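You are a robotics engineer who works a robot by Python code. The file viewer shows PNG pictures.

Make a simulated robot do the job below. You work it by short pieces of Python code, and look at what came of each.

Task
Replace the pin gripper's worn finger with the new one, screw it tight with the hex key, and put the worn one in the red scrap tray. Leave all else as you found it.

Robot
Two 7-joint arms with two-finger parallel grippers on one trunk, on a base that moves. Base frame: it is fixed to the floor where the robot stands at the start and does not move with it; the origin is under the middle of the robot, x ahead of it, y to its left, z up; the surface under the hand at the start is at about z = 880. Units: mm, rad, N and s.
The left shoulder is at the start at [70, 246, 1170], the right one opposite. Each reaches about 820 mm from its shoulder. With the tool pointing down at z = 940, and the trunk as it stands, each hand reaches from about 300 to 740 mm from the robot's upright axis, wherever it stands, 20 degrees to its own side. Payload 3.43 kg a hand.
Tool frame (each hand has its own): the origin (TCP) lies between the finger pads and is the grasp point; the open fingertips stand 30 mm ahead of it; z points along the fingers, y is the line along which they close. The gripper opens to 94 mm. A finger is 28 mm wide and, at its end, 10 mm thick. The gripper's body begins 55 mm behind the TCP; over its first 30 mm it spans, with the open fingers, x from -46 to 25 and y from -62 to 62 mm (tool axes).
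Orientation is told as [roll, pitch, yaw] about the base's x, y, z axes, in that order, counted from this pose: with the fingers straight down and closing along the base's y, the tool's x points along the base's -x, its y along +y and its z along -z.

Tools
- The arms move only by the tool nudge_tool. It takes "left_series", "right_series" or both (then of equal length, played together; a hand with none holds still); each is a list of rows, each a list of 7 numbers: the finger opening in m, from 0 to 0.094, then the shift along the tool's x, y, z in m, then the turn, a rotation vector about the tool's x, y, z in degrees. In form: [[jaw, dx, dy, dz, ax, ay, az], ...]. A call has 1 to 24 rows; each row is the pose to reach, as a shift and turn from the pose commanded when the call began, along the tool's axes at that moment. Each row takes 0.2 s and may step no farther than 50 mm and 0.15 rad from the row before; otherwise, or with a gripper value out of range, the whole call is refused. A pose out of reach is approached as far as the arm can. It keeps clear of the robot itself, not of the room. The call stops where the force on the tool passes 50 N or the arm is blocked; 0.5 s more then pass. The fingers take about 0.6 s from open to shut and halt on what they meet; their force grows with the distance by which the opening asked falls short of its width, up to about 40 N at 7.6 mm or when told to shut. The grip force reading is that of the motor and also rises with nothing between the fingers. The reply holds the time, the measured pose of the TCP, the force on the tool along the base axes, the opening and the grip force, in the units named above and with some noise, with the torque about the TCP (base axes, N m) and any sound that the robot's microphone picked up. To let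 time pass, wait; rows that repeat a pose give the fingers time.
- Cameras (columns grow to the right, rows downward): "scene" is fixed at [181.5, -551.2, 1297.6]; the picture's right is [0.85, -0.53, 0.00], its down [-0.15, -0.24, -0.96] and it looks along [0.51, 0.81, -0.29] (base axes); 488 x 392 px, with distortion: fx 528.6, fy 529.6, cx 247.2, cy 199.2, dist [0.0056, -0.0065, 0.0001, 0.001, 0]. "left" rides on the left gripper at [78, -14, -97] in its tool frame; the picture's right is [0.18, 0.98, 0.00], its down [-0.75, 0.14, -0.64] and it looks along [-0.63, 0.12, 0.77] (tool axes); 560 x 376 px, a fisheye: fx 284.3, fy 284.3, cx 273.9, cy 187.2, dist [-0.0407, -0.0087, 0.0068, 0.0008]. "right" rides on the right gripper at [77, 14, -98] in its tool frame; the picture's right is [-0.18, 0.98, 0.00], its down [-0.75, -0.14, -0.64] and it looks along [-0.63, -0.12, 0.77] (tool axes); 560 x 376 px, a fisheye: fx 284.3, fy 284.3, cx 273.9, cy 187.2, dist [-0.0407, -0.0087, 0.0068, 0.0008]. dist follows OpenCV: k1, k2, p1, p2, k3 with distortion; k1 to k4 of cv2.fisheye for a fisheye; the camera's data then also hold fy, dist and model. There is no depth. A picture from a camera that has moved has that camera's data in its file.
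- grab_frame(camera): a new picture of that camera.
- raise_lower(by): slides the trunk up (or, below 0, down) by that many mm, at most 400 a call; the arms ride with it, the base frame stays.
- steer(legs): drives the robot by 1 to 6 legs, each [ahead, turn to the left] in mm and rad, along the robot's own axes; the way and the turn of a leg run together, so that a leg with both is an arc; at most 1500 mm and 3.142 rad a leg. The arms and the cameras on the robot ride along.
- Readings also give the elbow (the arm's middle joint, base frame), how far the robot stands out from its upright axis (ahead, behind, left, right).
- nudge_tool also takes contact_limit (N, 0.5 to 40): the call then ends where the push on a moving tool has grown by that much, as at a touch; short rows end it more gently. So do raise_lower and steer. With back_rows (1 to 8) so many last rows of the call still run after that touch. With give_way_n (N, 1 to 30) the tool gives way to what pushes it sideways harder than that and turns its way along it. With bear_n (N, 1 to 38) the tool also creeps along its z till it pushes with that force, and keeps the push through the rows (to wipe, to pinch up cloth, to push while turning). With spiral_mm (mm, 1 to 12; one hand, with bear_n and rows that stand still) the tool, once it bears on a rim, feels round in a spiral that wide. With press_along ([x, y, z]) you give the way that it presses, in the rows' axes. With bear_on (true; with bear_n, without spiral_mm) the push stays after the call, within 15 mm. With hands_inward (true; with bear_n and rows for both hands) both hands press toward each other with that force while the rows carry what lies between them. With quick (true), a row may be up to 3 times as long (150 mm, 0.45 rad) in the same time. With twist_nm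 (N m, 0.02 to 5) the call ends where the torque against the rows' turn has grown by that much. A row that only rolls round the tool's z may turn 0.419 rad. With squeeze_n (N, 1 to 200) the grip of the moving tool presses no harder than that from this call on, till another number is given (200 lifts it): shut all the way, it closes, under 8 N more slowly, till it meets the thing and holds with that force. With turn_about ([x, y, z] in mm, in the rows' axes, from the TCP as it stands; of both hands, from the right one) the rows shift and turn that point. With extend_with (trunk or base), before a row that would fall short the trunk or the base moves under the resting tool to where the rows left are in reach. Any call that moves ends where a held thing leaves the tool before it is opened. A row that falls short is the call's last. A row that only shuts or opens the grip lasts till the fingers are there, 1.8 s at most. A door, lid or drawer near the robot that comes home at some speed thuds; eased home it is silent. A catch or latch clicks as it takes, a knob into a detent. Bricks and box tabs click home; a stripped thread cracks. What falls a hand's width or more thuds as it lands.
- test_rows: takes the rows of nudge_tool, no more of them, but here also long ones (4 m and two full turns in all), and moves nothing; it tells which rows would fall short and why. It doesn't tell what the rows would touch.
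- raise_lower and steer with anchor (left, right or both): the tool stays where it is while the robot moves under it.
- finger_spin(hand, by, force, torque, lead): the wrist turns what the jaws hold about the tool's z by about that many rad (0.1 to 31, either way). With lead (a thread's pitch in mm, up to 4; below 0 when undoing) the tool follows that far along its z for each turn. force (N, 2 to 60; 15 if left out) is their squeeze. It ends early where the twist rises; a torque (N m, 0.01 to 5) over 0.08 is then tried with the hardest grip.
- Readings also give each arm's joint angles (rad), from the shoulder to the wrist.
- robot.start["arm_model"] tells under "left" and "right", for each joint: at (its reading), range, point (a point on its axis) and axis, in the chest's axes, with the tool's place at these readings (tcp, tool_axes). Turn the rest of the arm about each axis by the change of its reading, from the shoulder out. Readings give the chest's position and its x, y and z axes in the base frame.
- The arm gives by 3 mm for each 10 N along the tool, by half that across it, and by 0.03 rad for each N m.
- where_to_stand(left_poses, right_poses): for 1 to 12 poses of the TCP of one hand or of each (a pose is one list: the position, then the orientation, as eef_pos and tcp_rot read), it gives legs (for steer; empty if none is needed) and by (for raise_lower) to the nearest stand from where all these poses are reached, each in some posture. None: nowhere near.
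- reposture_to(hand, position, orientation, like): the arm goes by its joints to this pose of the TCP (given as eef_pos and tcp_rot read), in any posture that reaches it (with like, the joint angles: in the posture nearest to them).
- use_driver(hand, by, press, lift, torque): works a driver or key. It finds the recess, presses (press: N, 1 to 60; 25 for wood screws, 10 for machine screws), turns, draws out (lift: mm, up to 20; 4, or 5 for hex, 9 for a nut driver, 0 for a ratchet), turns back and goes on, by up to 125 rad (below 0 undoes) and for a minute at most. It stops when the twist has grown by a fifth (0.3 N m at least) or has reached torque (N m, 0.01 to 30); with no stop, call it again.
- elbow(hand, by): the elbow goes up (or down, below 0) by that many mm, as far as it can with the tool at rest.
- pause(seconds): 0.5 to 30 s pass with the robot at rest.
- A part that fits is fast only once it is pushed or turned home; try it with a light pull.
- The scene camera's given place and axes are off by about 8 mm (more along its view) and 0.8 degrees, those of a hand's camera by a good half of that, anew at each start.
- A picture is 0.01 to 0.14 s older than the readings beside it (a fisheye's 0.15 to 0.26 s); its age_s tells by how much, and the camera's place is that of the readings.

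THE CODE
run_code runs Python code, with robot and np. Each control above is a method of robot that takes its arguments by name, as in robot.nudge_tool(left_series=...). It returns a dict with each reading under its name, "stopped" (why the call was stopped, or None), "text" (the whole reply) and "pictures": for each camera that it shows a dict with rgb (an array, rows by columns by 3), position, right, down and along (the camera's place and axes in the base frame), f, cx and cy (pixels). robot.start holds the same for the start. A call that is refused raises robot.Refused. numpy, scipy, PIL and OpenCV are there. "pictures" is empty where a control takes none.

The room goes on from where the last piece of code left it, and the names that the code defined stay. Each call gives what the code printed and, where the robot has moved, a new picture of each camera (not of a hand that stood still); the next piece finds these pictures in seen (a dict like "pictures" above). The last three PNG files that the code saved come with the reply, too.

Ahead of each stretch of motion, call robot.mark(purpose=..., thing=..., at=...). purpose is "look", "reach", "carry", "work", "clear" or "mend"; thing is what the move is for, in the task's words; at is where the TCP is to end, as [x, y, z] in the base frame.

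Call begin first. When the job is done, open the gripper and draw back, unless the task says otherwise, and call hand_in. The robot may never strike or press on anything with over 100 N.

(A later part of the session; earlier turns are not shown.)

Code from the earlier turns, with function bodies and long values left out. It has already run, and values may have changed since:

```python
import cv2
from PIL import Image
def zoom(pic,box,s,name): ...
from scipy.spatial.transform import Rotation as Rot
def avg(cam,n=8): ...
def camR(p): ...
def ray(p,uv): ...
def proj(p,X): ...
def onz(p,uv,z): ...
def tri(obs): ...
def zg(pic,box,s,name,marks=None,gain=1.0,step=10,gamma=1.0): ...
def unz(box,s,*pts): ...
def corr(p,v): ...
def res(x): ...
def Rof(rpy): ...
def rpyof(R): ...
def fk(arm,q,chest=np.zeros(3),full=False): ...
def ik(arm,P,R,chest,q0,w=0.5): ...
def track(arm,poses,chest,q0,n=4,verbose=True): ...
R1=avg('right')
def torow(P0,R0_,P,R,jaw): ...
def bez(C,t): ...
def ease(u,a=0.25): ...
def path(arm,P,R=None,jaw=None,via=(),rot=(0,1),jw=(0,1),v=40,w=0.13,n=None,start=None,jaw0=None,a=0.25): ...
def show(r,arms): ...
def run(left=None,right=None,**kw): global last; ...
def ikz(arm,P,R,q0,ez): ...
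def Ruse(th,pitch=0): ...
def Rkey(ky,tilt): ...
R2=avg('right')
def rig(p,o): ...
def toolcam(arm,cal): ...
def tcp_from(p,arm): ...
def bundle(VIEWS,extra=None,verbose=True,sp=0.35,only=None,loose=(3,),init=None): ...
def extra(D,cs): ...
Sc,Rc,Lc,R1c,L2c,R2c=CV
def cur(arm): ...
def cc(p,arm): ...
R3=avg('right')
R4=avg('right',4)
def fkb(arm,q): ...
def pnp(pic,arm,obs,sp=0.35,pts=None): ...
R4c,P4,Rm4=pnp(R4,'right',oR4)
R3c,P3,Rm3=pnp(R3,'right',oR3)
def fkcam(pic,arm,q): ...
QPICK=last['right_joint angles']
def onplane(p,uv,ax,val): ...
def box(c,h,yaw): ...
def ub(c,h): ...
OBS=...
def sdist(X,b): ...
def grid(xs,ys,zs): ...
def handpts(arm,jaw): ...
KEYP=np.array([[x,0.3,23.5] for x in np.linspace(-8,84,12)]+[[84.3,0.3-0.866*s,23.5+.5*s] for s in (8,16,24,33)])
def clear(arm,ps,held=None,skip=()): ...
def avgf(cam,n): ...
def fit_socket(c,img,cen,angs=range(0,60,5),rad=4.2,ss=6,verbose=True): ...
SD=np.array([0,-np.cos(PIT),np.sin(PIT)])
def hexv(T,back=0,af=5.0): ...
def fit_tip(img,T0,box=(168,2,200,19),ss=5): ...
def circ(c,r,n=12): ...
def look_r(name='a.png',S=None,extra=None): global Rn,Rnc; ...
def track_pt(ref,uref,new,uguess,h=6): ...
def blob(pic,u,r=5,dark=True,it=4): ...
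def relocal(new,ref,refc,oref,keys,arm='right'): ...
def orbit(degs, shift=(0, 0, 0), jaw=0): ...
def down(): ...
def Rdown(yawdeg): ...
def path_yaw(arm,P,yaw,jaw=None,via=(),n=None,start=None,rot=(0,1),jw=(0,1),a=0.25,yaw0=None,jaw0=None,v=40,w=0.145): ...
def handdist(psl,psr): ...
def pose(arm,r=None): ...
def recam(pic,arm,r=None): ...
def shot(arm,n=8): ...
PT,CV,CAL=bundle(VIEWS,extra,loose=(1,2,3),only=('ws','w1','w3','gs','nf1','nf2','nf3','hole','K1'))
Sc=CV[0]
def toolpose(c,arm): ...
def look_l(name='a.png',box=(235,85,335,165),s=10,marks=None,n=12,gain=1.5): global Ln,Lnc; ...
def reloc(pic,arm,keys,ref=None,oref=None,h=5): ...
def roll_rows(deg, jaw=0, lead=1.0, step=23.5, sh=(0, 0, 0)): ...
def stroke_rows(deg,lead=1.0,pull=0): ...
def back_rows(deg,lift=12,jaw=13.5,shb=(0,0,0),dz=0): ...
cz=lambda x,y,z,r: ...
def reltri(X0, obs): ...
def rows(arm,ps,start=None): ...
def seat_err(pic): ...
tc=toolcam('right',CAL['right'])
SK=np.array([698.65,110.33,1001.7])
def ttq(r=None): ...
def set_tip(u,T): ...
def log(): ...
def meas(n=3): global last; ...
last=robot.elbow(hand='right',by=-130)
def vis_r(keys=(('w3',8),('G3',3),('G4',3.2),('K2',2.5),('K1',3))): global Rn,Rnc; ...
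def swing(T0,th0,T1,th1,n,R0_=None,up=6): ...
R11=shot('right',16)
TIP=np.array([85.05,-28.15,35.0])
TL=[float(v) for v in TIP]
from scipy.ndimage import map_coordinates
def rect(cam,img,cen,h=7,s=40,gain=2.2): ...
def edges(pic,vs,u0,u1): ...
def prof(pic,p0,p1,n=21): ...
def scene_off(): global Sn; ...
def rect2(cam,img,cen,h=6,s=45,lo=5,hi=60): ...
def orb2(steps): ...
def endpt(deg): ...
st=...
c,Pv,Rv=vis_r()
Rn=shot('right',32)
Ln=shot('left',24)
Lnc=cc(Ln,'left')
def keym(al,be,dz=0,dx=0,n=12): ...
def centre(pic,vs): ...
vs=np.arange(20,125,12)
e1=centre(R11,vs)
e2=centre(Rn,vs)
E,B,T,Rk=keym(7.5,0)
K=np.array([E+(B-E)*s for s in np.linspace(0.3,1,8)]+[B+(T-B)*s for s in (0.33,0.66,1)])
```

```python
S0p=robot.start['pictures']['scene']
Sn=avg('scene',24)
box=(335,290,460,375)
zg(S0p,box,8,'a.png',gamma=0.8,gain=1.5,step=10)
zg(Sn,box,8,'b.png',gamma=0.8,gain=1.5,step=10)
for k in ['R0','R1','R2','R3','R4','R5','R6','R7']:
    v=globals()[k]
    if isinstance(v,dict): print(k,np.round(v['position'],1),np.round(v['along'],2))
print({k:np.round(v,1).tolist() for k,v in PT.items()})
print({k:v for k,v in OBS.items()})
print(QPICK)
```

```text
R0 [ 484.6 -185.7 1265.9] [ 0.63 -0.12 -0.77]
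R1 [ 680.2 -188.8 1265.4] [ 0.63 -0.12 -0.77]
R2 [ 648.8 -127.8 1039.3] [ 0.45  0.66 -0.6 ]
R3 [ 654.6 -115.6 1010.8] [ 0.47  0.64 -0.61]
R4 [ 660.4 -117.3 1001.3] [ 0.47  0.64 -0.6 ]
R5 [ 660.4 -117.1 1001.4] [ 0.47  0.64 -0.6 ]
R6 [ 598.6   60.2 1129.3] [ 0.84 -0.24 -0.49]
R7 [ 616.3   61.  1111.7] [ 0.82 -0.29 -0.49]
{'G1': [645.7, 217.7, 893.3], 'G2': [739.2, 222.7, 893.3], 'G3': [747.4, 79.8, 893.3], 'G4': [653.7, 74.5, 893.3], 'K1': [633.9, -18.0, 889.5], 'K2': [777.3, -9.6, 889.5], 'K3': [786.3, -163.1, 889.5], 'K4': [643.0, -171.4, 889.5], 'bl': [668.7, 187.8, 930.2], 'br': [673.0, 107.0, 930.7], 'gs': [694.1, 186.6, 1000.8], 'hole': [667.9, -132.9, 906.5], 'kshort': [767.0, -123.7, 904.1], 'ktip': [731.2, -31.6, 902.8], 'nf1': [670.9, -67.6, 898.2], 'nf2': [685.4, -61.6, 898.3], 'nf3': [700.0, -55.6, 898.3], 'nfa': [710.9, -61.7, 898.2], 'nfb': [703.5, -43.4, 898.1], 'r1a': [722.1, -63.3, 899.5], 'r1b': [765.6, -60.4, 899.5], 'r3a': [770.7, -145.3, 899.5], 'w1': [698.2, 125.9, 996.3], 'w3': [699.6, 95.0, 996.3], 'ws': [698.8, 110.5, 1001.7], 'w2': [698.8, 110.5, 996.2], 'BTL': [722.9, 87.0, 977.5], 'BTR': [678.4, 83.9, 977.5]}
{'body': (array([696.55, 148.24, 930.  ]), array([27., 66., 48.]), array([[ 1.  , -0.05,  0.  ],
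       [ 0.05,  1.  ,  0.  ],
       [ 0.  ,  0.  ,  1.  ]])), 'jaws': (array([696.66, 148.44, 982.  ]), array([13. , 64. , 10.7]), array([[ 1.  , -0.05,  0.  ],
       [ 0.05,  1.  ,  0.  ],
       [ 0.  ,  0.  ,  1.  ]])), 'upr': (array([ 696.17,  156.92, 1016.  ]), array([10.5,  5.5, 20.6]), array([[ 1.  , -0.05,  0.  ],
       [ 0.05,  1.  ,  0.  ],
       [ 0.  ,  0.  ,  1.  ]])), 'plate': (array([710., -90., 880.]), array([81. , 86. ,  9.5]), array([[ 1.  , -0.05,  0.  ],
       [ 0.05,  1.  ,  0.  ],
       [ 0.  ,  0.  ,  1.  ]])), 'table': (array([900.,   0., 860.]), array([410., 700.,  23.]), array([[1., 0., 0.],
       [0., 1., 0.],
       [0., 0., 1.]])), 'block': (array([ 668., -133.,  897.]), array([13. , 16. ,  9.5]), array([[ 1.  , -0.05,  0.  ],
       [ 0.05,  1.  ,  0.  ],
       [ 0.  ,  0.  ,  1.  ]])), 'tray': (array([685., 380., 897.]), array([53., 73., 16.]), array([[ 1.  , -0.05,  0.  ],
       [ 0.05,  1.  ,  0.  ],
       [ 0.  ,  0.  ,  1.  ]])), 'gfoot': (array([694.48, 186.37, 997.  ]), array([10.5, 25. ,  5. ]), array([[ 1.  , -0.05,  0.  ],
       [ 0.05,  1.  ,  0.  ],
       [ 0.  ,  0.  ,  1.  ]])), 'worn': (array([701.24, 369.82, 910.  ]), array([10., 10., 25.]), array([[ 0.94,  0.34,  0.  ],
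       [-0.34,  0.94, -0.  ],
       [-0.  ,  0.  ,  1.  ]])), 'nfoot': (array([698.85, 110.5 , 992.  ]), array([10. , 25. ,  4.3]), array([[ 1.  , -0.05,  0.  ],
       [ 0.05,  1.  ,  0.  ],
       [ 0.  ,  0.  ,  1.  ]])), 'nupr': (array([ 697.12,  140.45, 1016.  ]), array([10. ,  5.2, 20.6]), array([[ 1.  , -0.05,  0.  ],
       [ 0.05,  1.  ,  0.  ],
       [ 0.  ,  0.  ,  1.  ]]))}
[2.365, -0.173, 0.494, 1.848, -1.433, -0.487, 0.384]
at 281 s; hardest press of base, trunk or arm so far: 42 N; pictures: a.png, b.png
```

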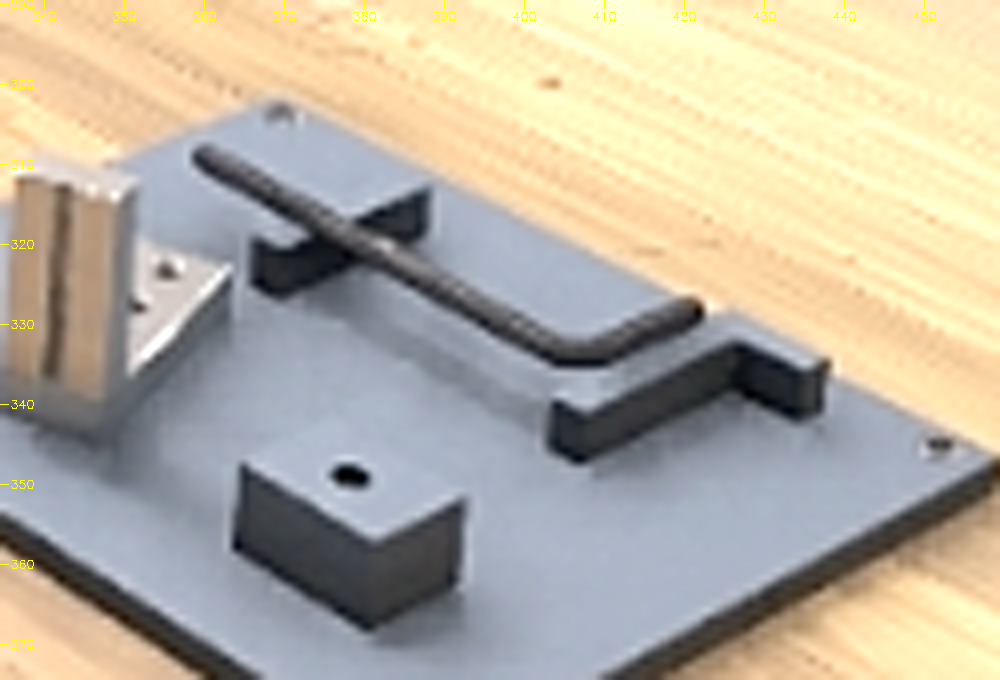

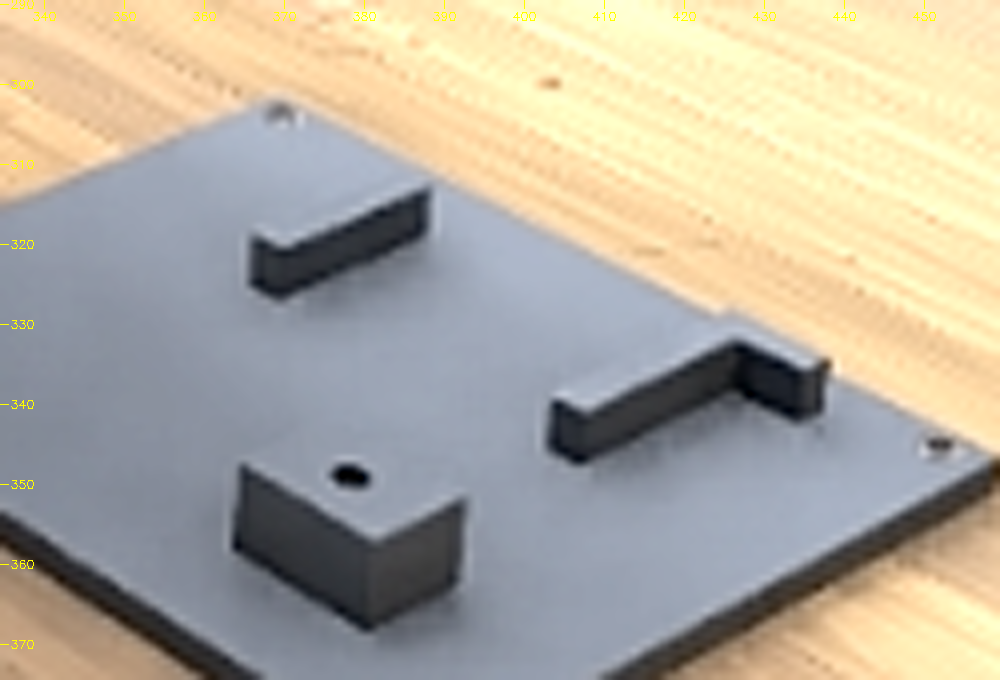

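```python
def top(cam,img,z,x0=705,x1=795,y0=-155,y1=-20,s=6,gain=2.0,marks=()):
    xs=x0+(np.arange((x1-x0)*s)+.5)/s;ys=y1-(np.arange((y1-y0)*s)+.5)/s
    X,Y=np.meshgrid(xs,ys)
    U=proj(cam,np.c_[X.ravel(),Y.ravel(),np.full(X.size,z)]).reshape(len(ys),len(xs),2).astype(np.float32)
    im=cv2.remap(np.asarray(img,np.float32),U[...,0],U[...,1],cv2.INTER_CUBIC)
    im=np.clip(255*np.clip(im*gain/255,0,None)**0.8,0,255).astype(np.uint8).copy()
    for x in range(x0+5,x1,10): cv2.line(im,((x-x0)*s,0),((x-x0)*s,8),(255,255,0),1);cv2.putText(im,str(x),((x-x0)*s-12,20),0,0.4,(255,255,0),1)
    for y in range(y0+5,y1,10): cv2.line(im,(0,(y1-y)*s),(8,(y1-y)*s),(255,255,0),1);cv2.putText(im,str(y),(10,(y1-y)*s+4),0,0.4,(255,255,0),1)
    for m in marks: cv2.drawMarker(im,(int((m[0]-x0)*s),int((y1-m[1])*s)),(0,255,0),cv2.MARKER_CROSS,7,1)
    return im
Image.fromarray(np.hstack([top(R2c,R2['rgb'],899),top(R3c,R3['rgb'],899)])).save('a.png')
Image.fromarray(np.hstack([top(Sc,S0p['rgb'],899,gain=1.5),top(R1c,R1['rgb'],899)])).save('b.png')
Image.fromarray(cv2.resize(np.clip(R4['rgb']*1.6,0,255).astype(np.uint8),None,fx=2,fy=2,interpolation=cv2.INTER_CUBIC)).save('c.png')
```

```text
at 281 s; hardest press of base, trunk or arm so far: 42 N; pictures: a.png, b.png, c.png
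```

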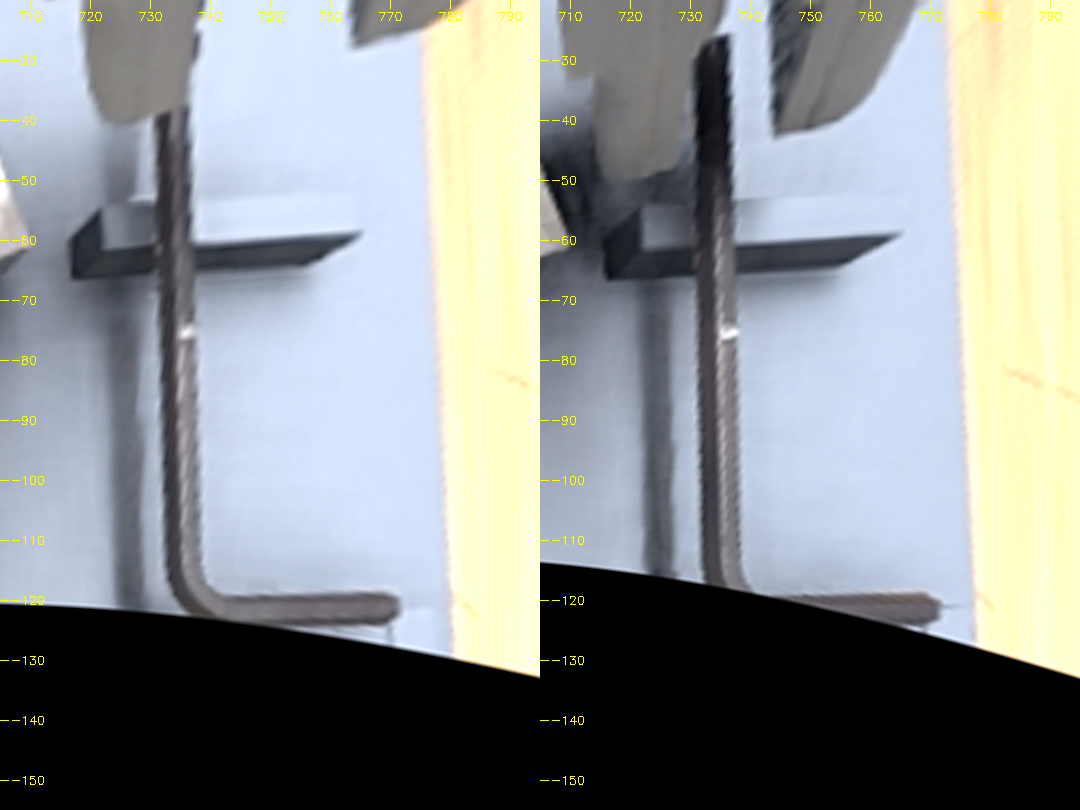

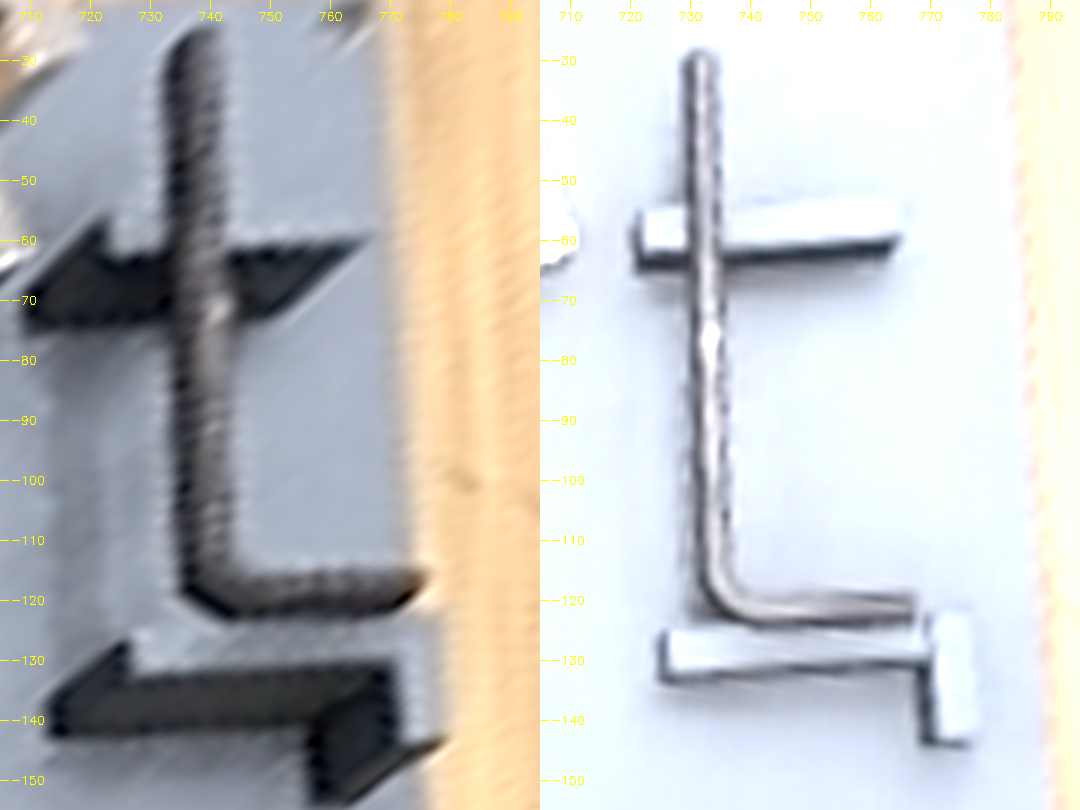

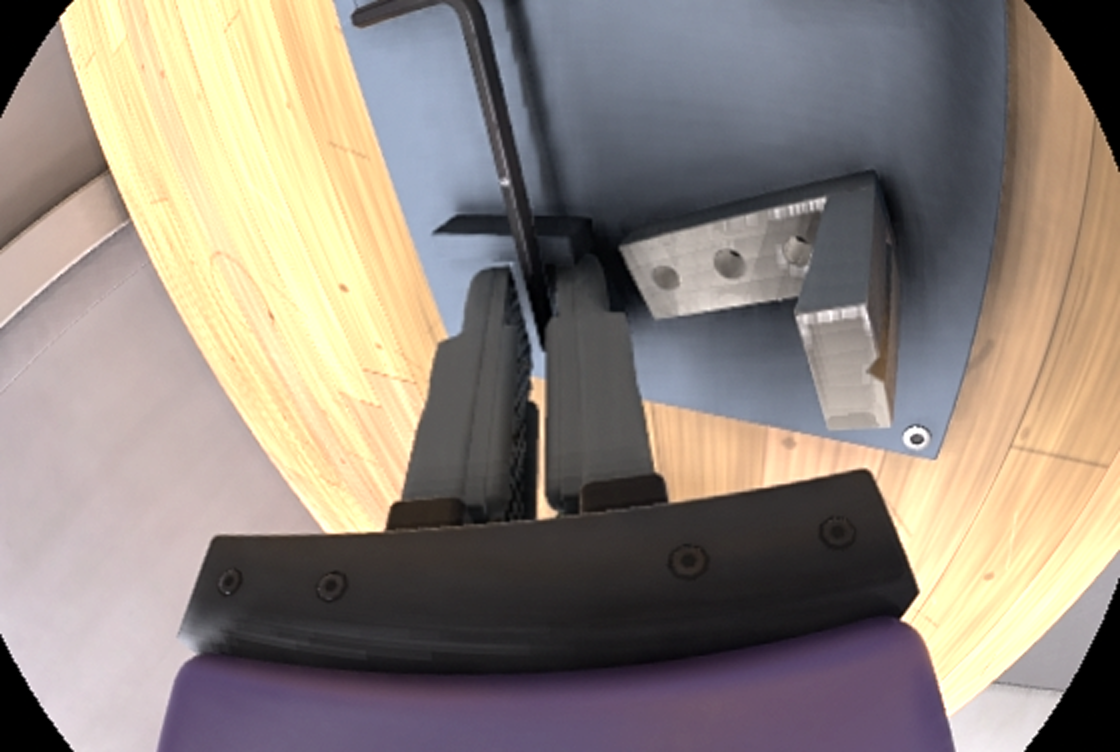

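```python
AL=7.7
E,B,T,Rk=keym(AL,0,dx=0.6)
KP=np.array([E+(B-E)*s for s in np.linspace(0,1,12)]+[B+(T-B)*s for s in (0.25,0.5,0.75,1)])
print(proj(tc,T))
Rpl=Rkey(np.radians(1.2),np.radians(30))@Rk.T
Bw=np.array([735.5,-123.8,901.6]);Ppl=Bw-Rpl@B
print('place TCP',Ppl,'ends',Ppl+Rpl@E,Ppl+Rpl@T,Rot.from_matrix(Rpl@Rv.T).as_rotvec(degrees=True),np.degrees(Rot.from_matrix(Rpl@Rv.T).magnitude()))
Ph=Ppl+[0,0.5,14]
ps=path('right',Ph,Rpl,0,via=[Pv+[0,-25,25],Ph+[0,0,95]],rot=(0,0.88),w=0.145,start=(Pv,Rv),a=0.12)
print(len(ps));print(clear('right',ps,held=KP))
for k in range(0,len(ps),3):
    P,R,j=ps[k];print(k,P,'tip',P+R@T,'z',R[:,2],clear('right',[ps[k]],held=KP)['held'])
rr=rows('right',ps[:24],start=(Pv,Rv))
print(robot.test_rows(right_series=rr)['text'])
```

```text
[171.89   5.41]
place TCP [722.17 -42.44 922.34] ends [733.57 -31.62 901.6 ] [ 768.09 -123.12  901.6 ] [-106.07  -40.34  107.6 ] 156.38392401524533
25
{'tip': (13.6, 'plate', 24), 'fing': (36.1, 'plate', 24), 'body': (60.1, 'plate', 24), 'cam': (71.6, 'block', 24), 'held': (12.4, 'nfoot', 3)}
0 [ 732.1    29.97 1060.76] tip [ 696.59  107.81 1019.19] z [ 0.75  0.44 -0.5 ] (22.9, 'nfoot', 0)
3 [ 731.74   21.25 1065.73] tip [ 685.2    78.26 1005.47] z [ 0.68  0.49 -0.54] (12.4, 'nfoot', 0)
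6 [ 730.55    8.67 1064.76] tip [679.86  31.29 987.52] z [ 0.6   0.51 -0.62] (47.7, 'jaws', 0)
9 [ 728.8    -4.47 1056.04] tip [685.83 -19.1  972.45] z [ 0.52  0.49 -0.7 ] (82.9, 'plate', 0)
12 [ 726.79  -17.1  1040.15] tip [702.07 -65.28 961.95] z [ 0.47  0.42 -0.78] (72.5, 'plate', 0)
15 [ 724.84  -28.16 1017.66] tip [ 725.66 -100.29  955.66] z [ 0.45  0.32 -0.83] (65.5, 'block', 0)
18 [723.24 -36.58 989.15] tip [ 752.39 -118.83  951.28] z [ 0.47  0.21 -0.86] (61.8, 'plate', 0)
21 [722.3  -41.3  955.18] tip [ 768.23 -121.98  934.45] z [ 0.49  0.14 -0.86] (44.9, 'plate', 0)
24 [722.17 -41.94 936.34] tip [ 768.09 -122.62  915.6 ] z [ 0.49  0.14 -0.86] (26.1, 'plate', 0)
every row is in reach
at 281 s; hardest press of base, trunk or arm so far: 42 N; pictures: scene
```

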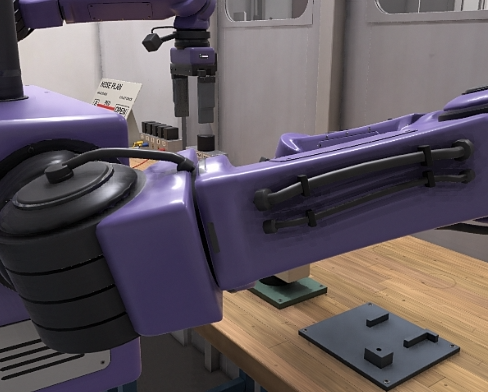

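```python
Ph=Ppl+[0,1.0,16]
ps=path('right',Ph,Rpl,0,via=[Pv+[0,-20,75],Ph+[0,0,80]],rot=(0,0.94),n=23,start=(Pv,Rv),a=0.12)
pp=[(Pv,Rv,0)]+ps
print(max(Rot.from_matrix(b[1]@a[1].T).magnitude() for a,b in zip(pp,pp[1:])),max(np.linalg.norm(b[0]-a[0]) for a,b in zip(pp,pp[1:])))
cl=clear('right',ps,held=KP);print(cl,clear('right',ps[:12],held=KP))
ps=ps+[ps[-1]]
rr=rows('right',ps,start=(Pv,Rv))
t=robot.test_rows(right_series=rr)['text'];print(t)
if 'every row' in t and cl['held'][0]>18:
    robot.mark(purpose='carry',thing='hex key back to its rests',at=[float(v) for v in Ppl])
    run(right=rr)
    print(pose('right')[0],last['right_elbow'])
```

```text
0.14346009435995044 12.947471635423062
{'tip': (15.6, 'plate', 22), 'fing': (38.1, 'plate', 22), 'body': (62.1, 'plate', 22), 'cam': (73.5, 'block', 22), 'held': (24.2, 'nfoot', 0)} {'tip': (62.5, 'nfoot', 0), 'fing': (70.6, 'nfoot', 0), 'body': (92.8, 'jaws', 0), 'cam': (109.2, 'nupr', 0), 'held': (24.2, 'nfoot', 0)}
every row is in reach
t 287.4 stopped: None
right [721.4, -42.3, 939.1] [-0.527, -0.113, 1.663] F [0.3, -1.6, -0.6] T [0.0, -0.01, 0.01] w 3.7 gf 40.0 q [2.456, -0.195, 0.408, 1.899, -1.524, -0.199, 0.344]
  > right joints allow a turn about the tool's z of: [0.698, -3.316]
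  > hardest press of base, trunk or arm so far: 42 N
  > stops so far: 1
[723.21 -42.38 942.  ] [463.1, -180.0, 1372.4]
at 287 s; hardest press of base, trunk or arm so far: 42 N; pictures: scene, right
```

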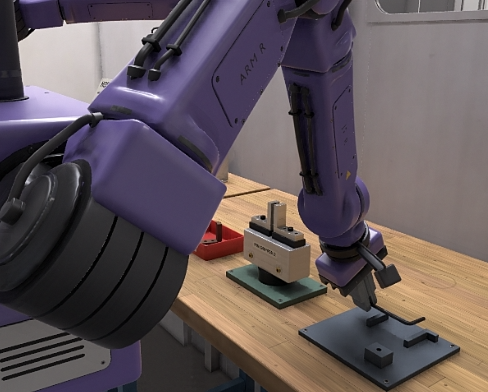

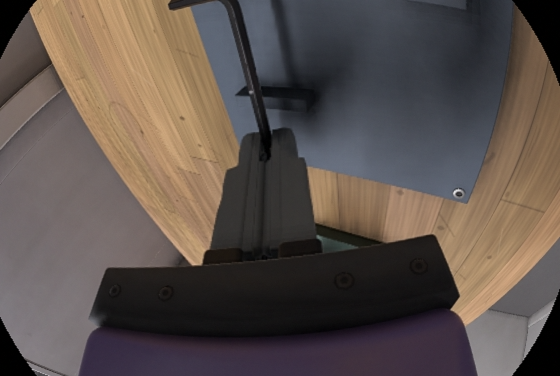

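```python
Rn=shot('right',32);Rnc=cc(Rn,'right');Sn=avg('scene',32)
Pm,Rm=pose('right')
# rib corners (top), as measured
RB=np.array([[722.1,-62.6,899.2],[765.6,-60.0,899.2],[721.7,-55.6,899.2],[765.2,-53.0,899.2],[722.1,-62.6,889.6],[765.6,-60.0,889.6],[726.3,-132.5,899.2],[725.9,-125.6,899.2],[770,-130,899.2]])
zg(Rn,(160,0,340,170),6,'a.png',gamma=0.7,gain=2.2,step=10,marks=np.r_[proj(Rnc,RB[:6]),proj(tc,KP)])
zg(Sn,(345,285,450,360),10,'b.png',gamma=0.8,gain=1.5,step=10,marks=np.r_[proj(Sc,RB),proj(Sc,Pm+KP@Rm.T)])
zg(R4,(160,0,340,170),6,'c.png',gamma=0.7,gain=2.2,step=10,marks=proj(R4c,RB[:6]))
print(proj(Rnc,PT['K1']),blob(Rn,proj(Rnc,PT['K1']),4))
print('key ends FK',Pm+Rm@E,Pm+Rm@B,Pm+Rm@T)
```

```text
[458.84 192.27] [458.63 193.93]
key ends FK [734.6  -31.56 921.26] [ 736.82 -123.73  921.41] [ 769.41 -122.95  921.45]
at 287 s; hardest press of base, trunk or arm so far: 42 N; pictures: a.png, b.png, c.png
```

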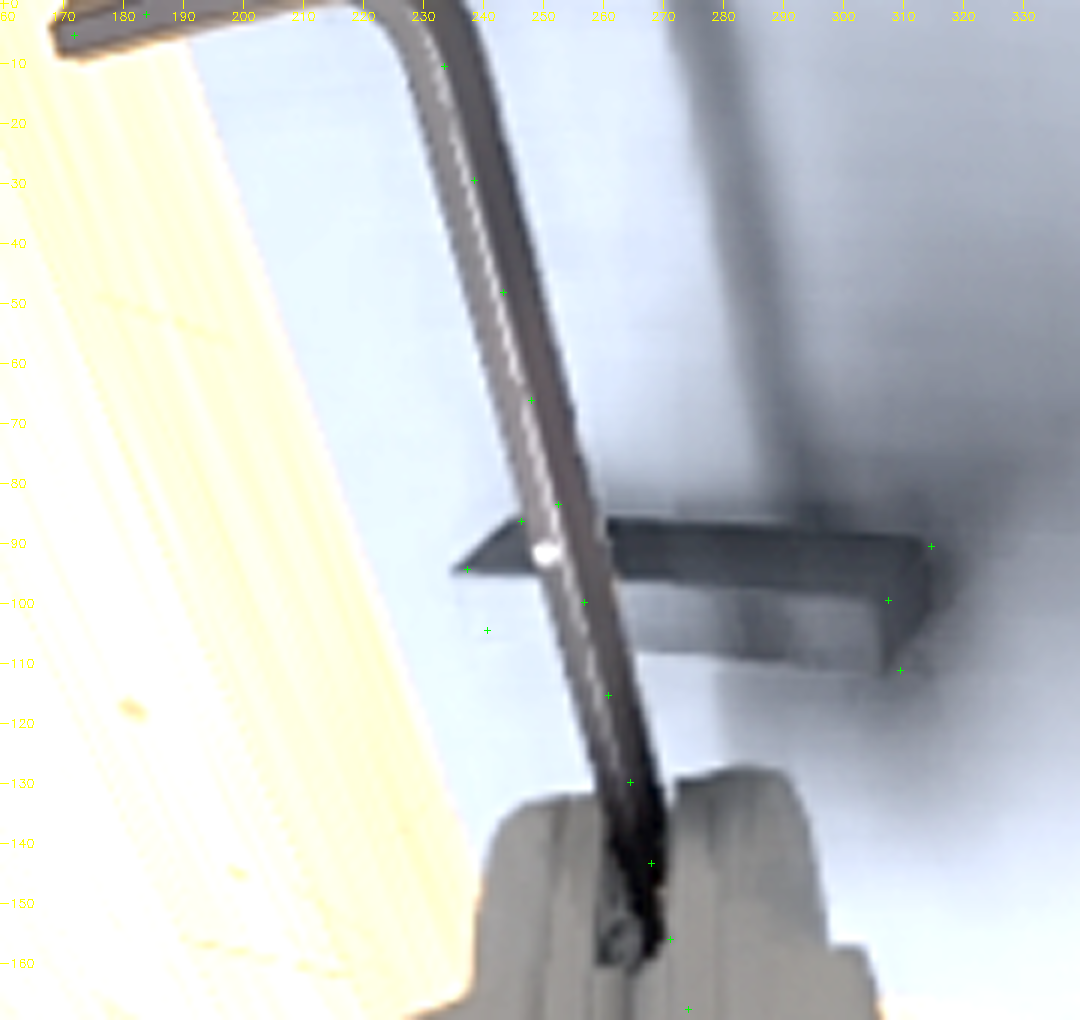

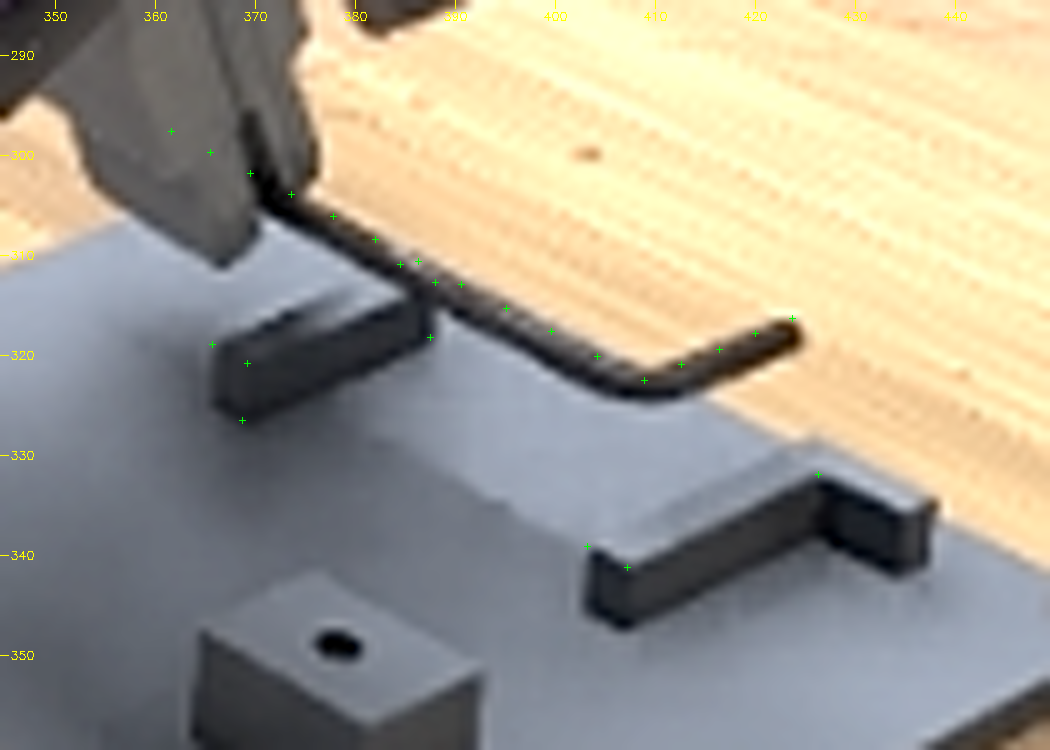

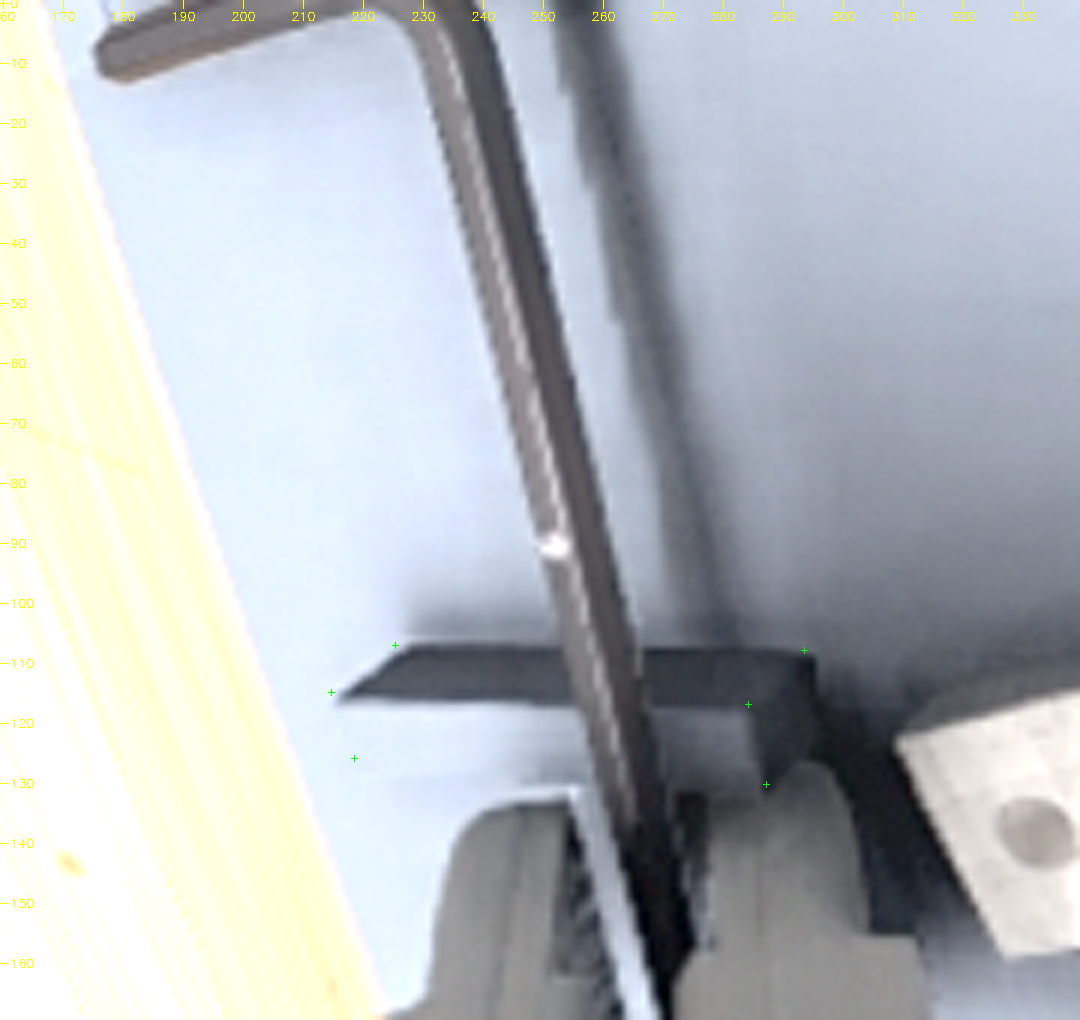

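```python
st=[(-0.1,0,-3),(-0.3,0,-7),(-0.5,0,-11),(-0.5,0,-14),(-0.5,-0.3,-15.8),(-0.5,-1.0,-16.6),(-0.5,-1.7,-17.0),(-0.5,-2.2,-17.4),(-0.5,-2.3,-18.0),(-0.5,-2.3,-18.7),(-0.5,-2.3,-19.4),(-0.5,-2.3,-20.0)]
ps=[(Pm+np.array(s),Rm,0) for s in st]
run(right=rows('right',ps),contact_limit=3.5)
meas(1)
Pm,Rm=pose('right');print('key ends FK',Pm+Rm@E,Pm+Rm@B,Pm+Rm@T, last['right_mean force'],last['right_torque'])
Rn=shot('right',24);Rnc=cc(Rn,'right');Sn=avg('scene',32)
zg(Rn,(160,0,340,170),6,'a.png',gamma=0.7,gain=2.2,step=10,marks=np.r_[proj(Rnc,RB[:6])])
A=[np.clip(255*(p['rgb'][295:355,345:445].astype(float)*1.5/255)**0.8,0,255).astype(np.uint8) for p in (S0p,Sn)]
Image.fromarray(np.vstack([cv2.resize(a,None,fx=9,fy=9,interpolation=cv2.INTER_CUBIC) for a in A])).save('b.png')
```

```text
t 289.9 stopped: stopped in row 10 (right hand): the force on the tool changed by as much as was asked; the commanded pose now lies on the row's line, as far along as the tool got
right [721.8, -43.1, 923.7] [-0.529, -0.112, 1.663] F [0.7, 0.1, -0.1] T [-0.05, -0.02, 0.01] w 3.7 gf 40.0 q [2.379, -0.141, 0.435, 1.887, -1.703, -0.278, 0.499]
  > right joints allow a turn about the tool's z of: [2.618, -0.524]
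  > hardest press of base, trunk or arm so far: 42 N
  > stops so far: 1
  > stopped in row 10 (right hand): the force on the tool changed by as much as was asked; the commanded pose now lies on the row's line, as far along as the tool got
** mean: th 16.2 tip torque z 0.010 roll 0.00 pitch -0.01 | F tang -0.1 radial -0.2 up 0.6 | Tz tcp 0.01
key ends FK [734.23 -33.16 904.97] [ 736.52 -125.33  905.24] [ 769.11 -124.52  905.3 ] [-0.1, 0.16, 0.56] [-0.05, -0.03, 0.01]
at 290 s; hardest press of base, trunk or arm so far: 42 N; pictures: scene, right, a.png, b.png
```

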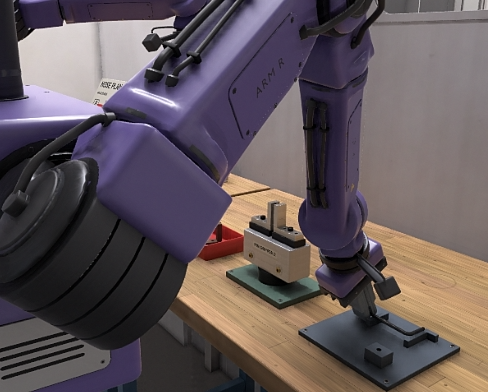

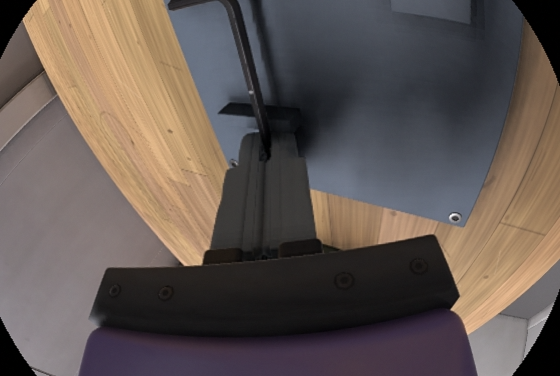

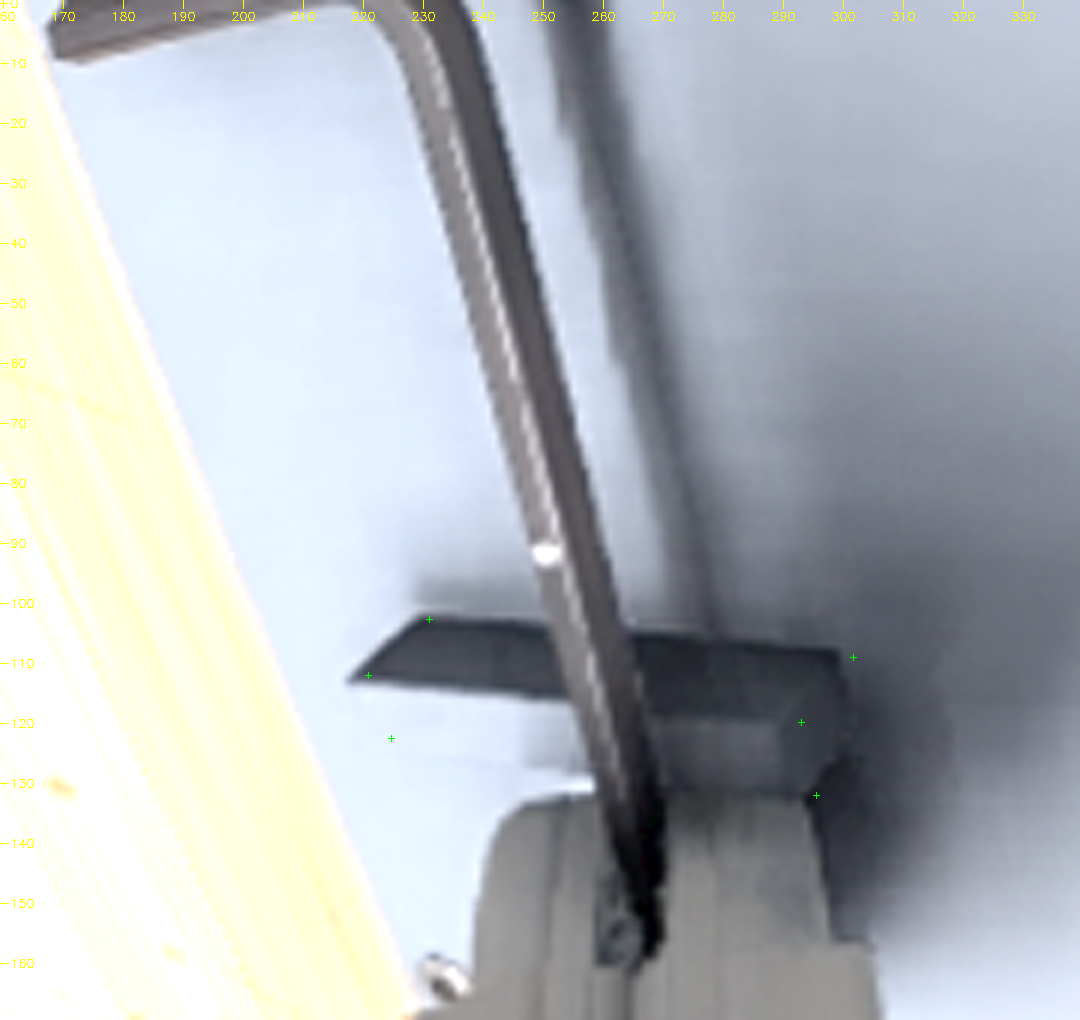

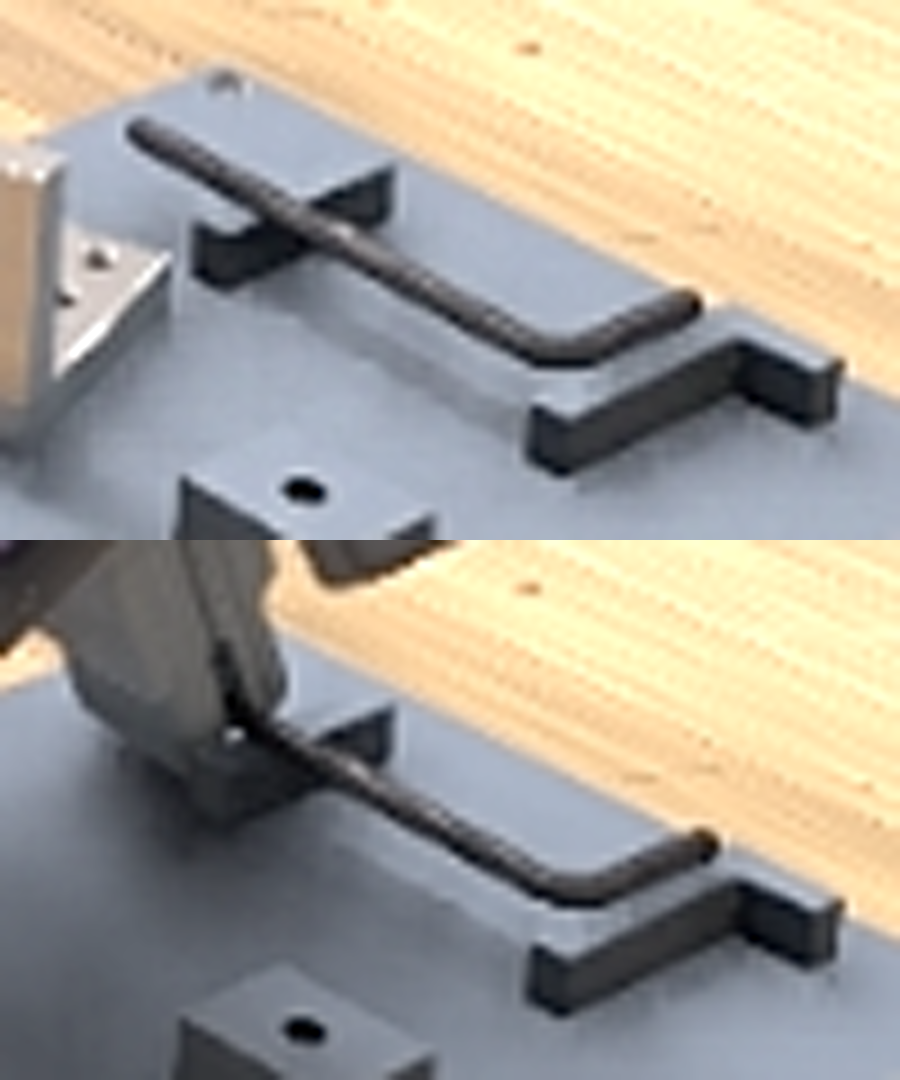

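```python
b=np.array([-0.5,0.08,0.866]);s0=np.array([0.3,0,1.4])
ps=[(Pm+s0,Rm,9.5),(Pm+s0,Rm,9.5),(Pm+s0+b*3,Rm,10),(Pm+s0+b*8,Rm,11),(Pm+s0+b*16,Rm,14),(Pm+s0+b*28,Rm,22),(Pm+s0+b*38,Rm,32),(Pm+s0+b*42,Rm,36)]
robot.mark(purpose='clear',thing='hex key',at=[float(v) for v in ps[-1][0]])
run(right=rows('right',ps))
Rn=shot('right',24);Rnc=cc(Rn,'right');Sn=avg('scene',32)
A=[np.clip(255*(p['rgb'][295:355,345:445].astype(float)*1.5/255)**0.8,0,255).astype(np.uint8) for p in (S0p,Sn)]
Image.fromarray(np.vstack([cv2.resize(a,None,fx=9,fy=9,interpolation=cv2.INTER_CUBIC) for a in A])).save('b.png')
Image.fromarray(top(Rnc,Rn['rgb'],899)).save('a.png')
print([l for l in last['text'].split('\n') if 'sound' in l or 'hear' in l])
```

```text
t 292.3 stopped: None
right [702.7, -40.1, 962.0] [-0.531, -0.112, 1.663] F [-0.8, -0.9, -0.5] T [0.01, 0.02, -0.01] w 36.1 gf 0.3 q [2.52, -0.126, 0.476, 1.984, -1.508, -0.278, 0.354]
  > right joints allow a turn about the tool's z of: [1.047, -3.316]
  > hardest press of base, trunk or arm so far: 42 N
  > stops so far: 1
[]
at 292 s; hardest press of base, trunk or arm so far: 42 N; pictures: scene, right, b.png, a.png
```

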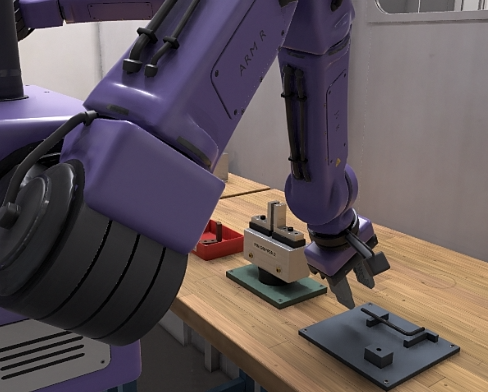

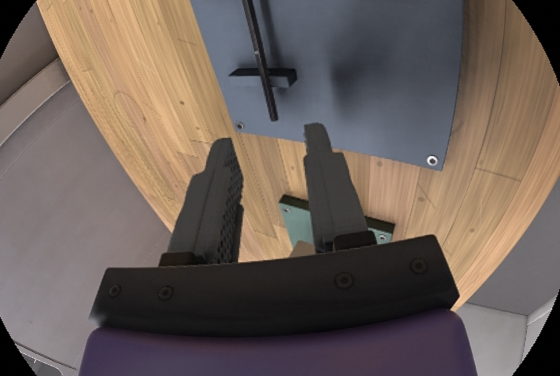

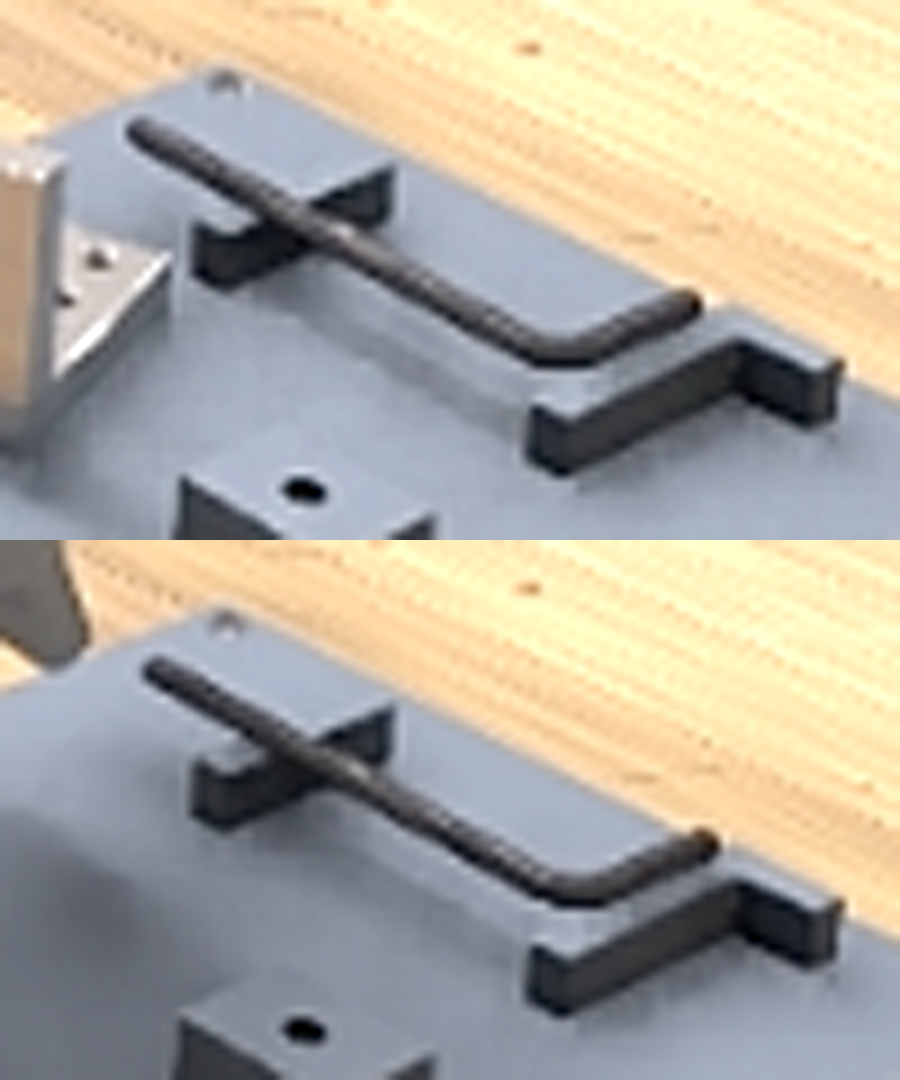

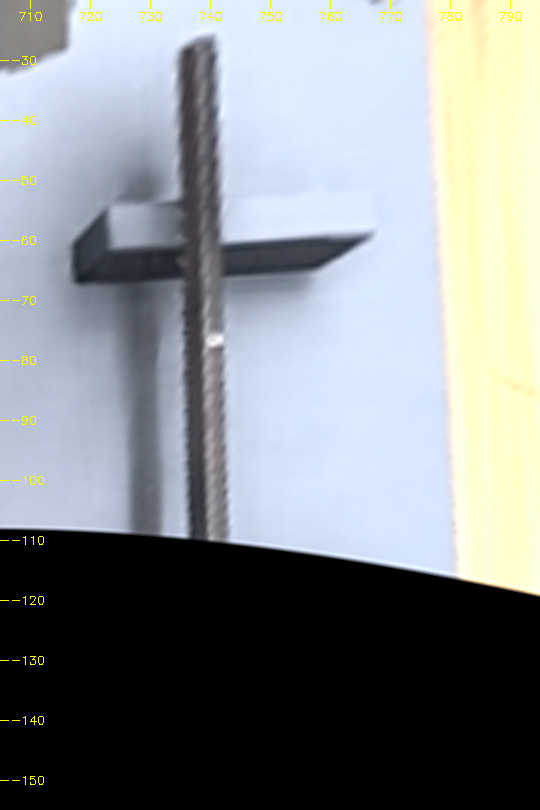

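```python
Pm,Rm=pose('right')
Pe=np.array([640,-130,1120.])
Re=Rot.from_rotvec(0.6*Rot.from_matrix(Rkey(np.radians(-15),0)@Rm.T).as_rotvec()).as_matrix()@Rm
ps=path('right',Pe,Re,94,via=[Pm+[-30,-5,85]],v=30,jw=(0,0.7));ps+= [ps[-1]]
print(len(ps),clear('right',ps))
rr=rows('right',ps);t=robot.test_rows(right_series=rr)['text'];print(t)
if 'every row' in t:
    robot.mark(purpose='clear',thing='hex key',at=[float(v) for v in Pe])
    run(right=rr)
Sn=avg('scene',32);Ln=shot('left',24);Rn=shot('right',16)
A=[np.clip(255*(p['rgb'][185:385,180:470].astype(float)*1.3/255)**0.85,0,255).astype(np.uint8) for p in (S0p,Sn)]
Image.fromarray(np.vstack([cv2.resize(a,None,fx=3.4,fy=3.4,interpolation=cv2.INTER_CUBIC) for a in A])).save('a.png')
Image.fromarray(cv2.resize(np.clip(Ln['rgb']*1.2,0,255).astype(np.uint8),None,fx=2.2,fy=2.2,interpolation=cv2.INTER_CUBIC)).save('b.png')
A=[np.clip(255*(p['rgb'][192:262,235:320].astype(float)*1.3/255)**0.85,0,255).astype(np.uint8) for p in (S0p,Sn)]
Image.fromarray(np.hstack([cv2.resize(a,None,fx=7,fy=7,interpolation=cv2.INTER_CUBIC) for a in A])).save('c.png')
```

```text
11 {'tip': (35.4, 'plate', 0), 'fing': (58.1, 'plate', 0), 'body': (91.3, 'plate', 0), 'cam': (103.9, 'block', 0)}
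every row is in reach
t 294.8 stopped: None
right [640.1, -131.3, 1119.6] [-0.208, -0.075, 1.44] F [0.8, -0.7, -0.4] T [-0.02, 0.0, 0.01] w 93.8 gf 0.1 q [2.78, 0.489, 0.665, 2.047, -0.49, -1.18, -0.182]
  > right joints allow a turn about the tool's z of: [3.491, -4.014]
  > hardest press of base, trunk or arm so far: 42 N
  > stops so far: 1
at 295 s; hardest press of base, trunk or arm so far: 42 N; pictures: scene, right, a.png, b.png, c.png
```

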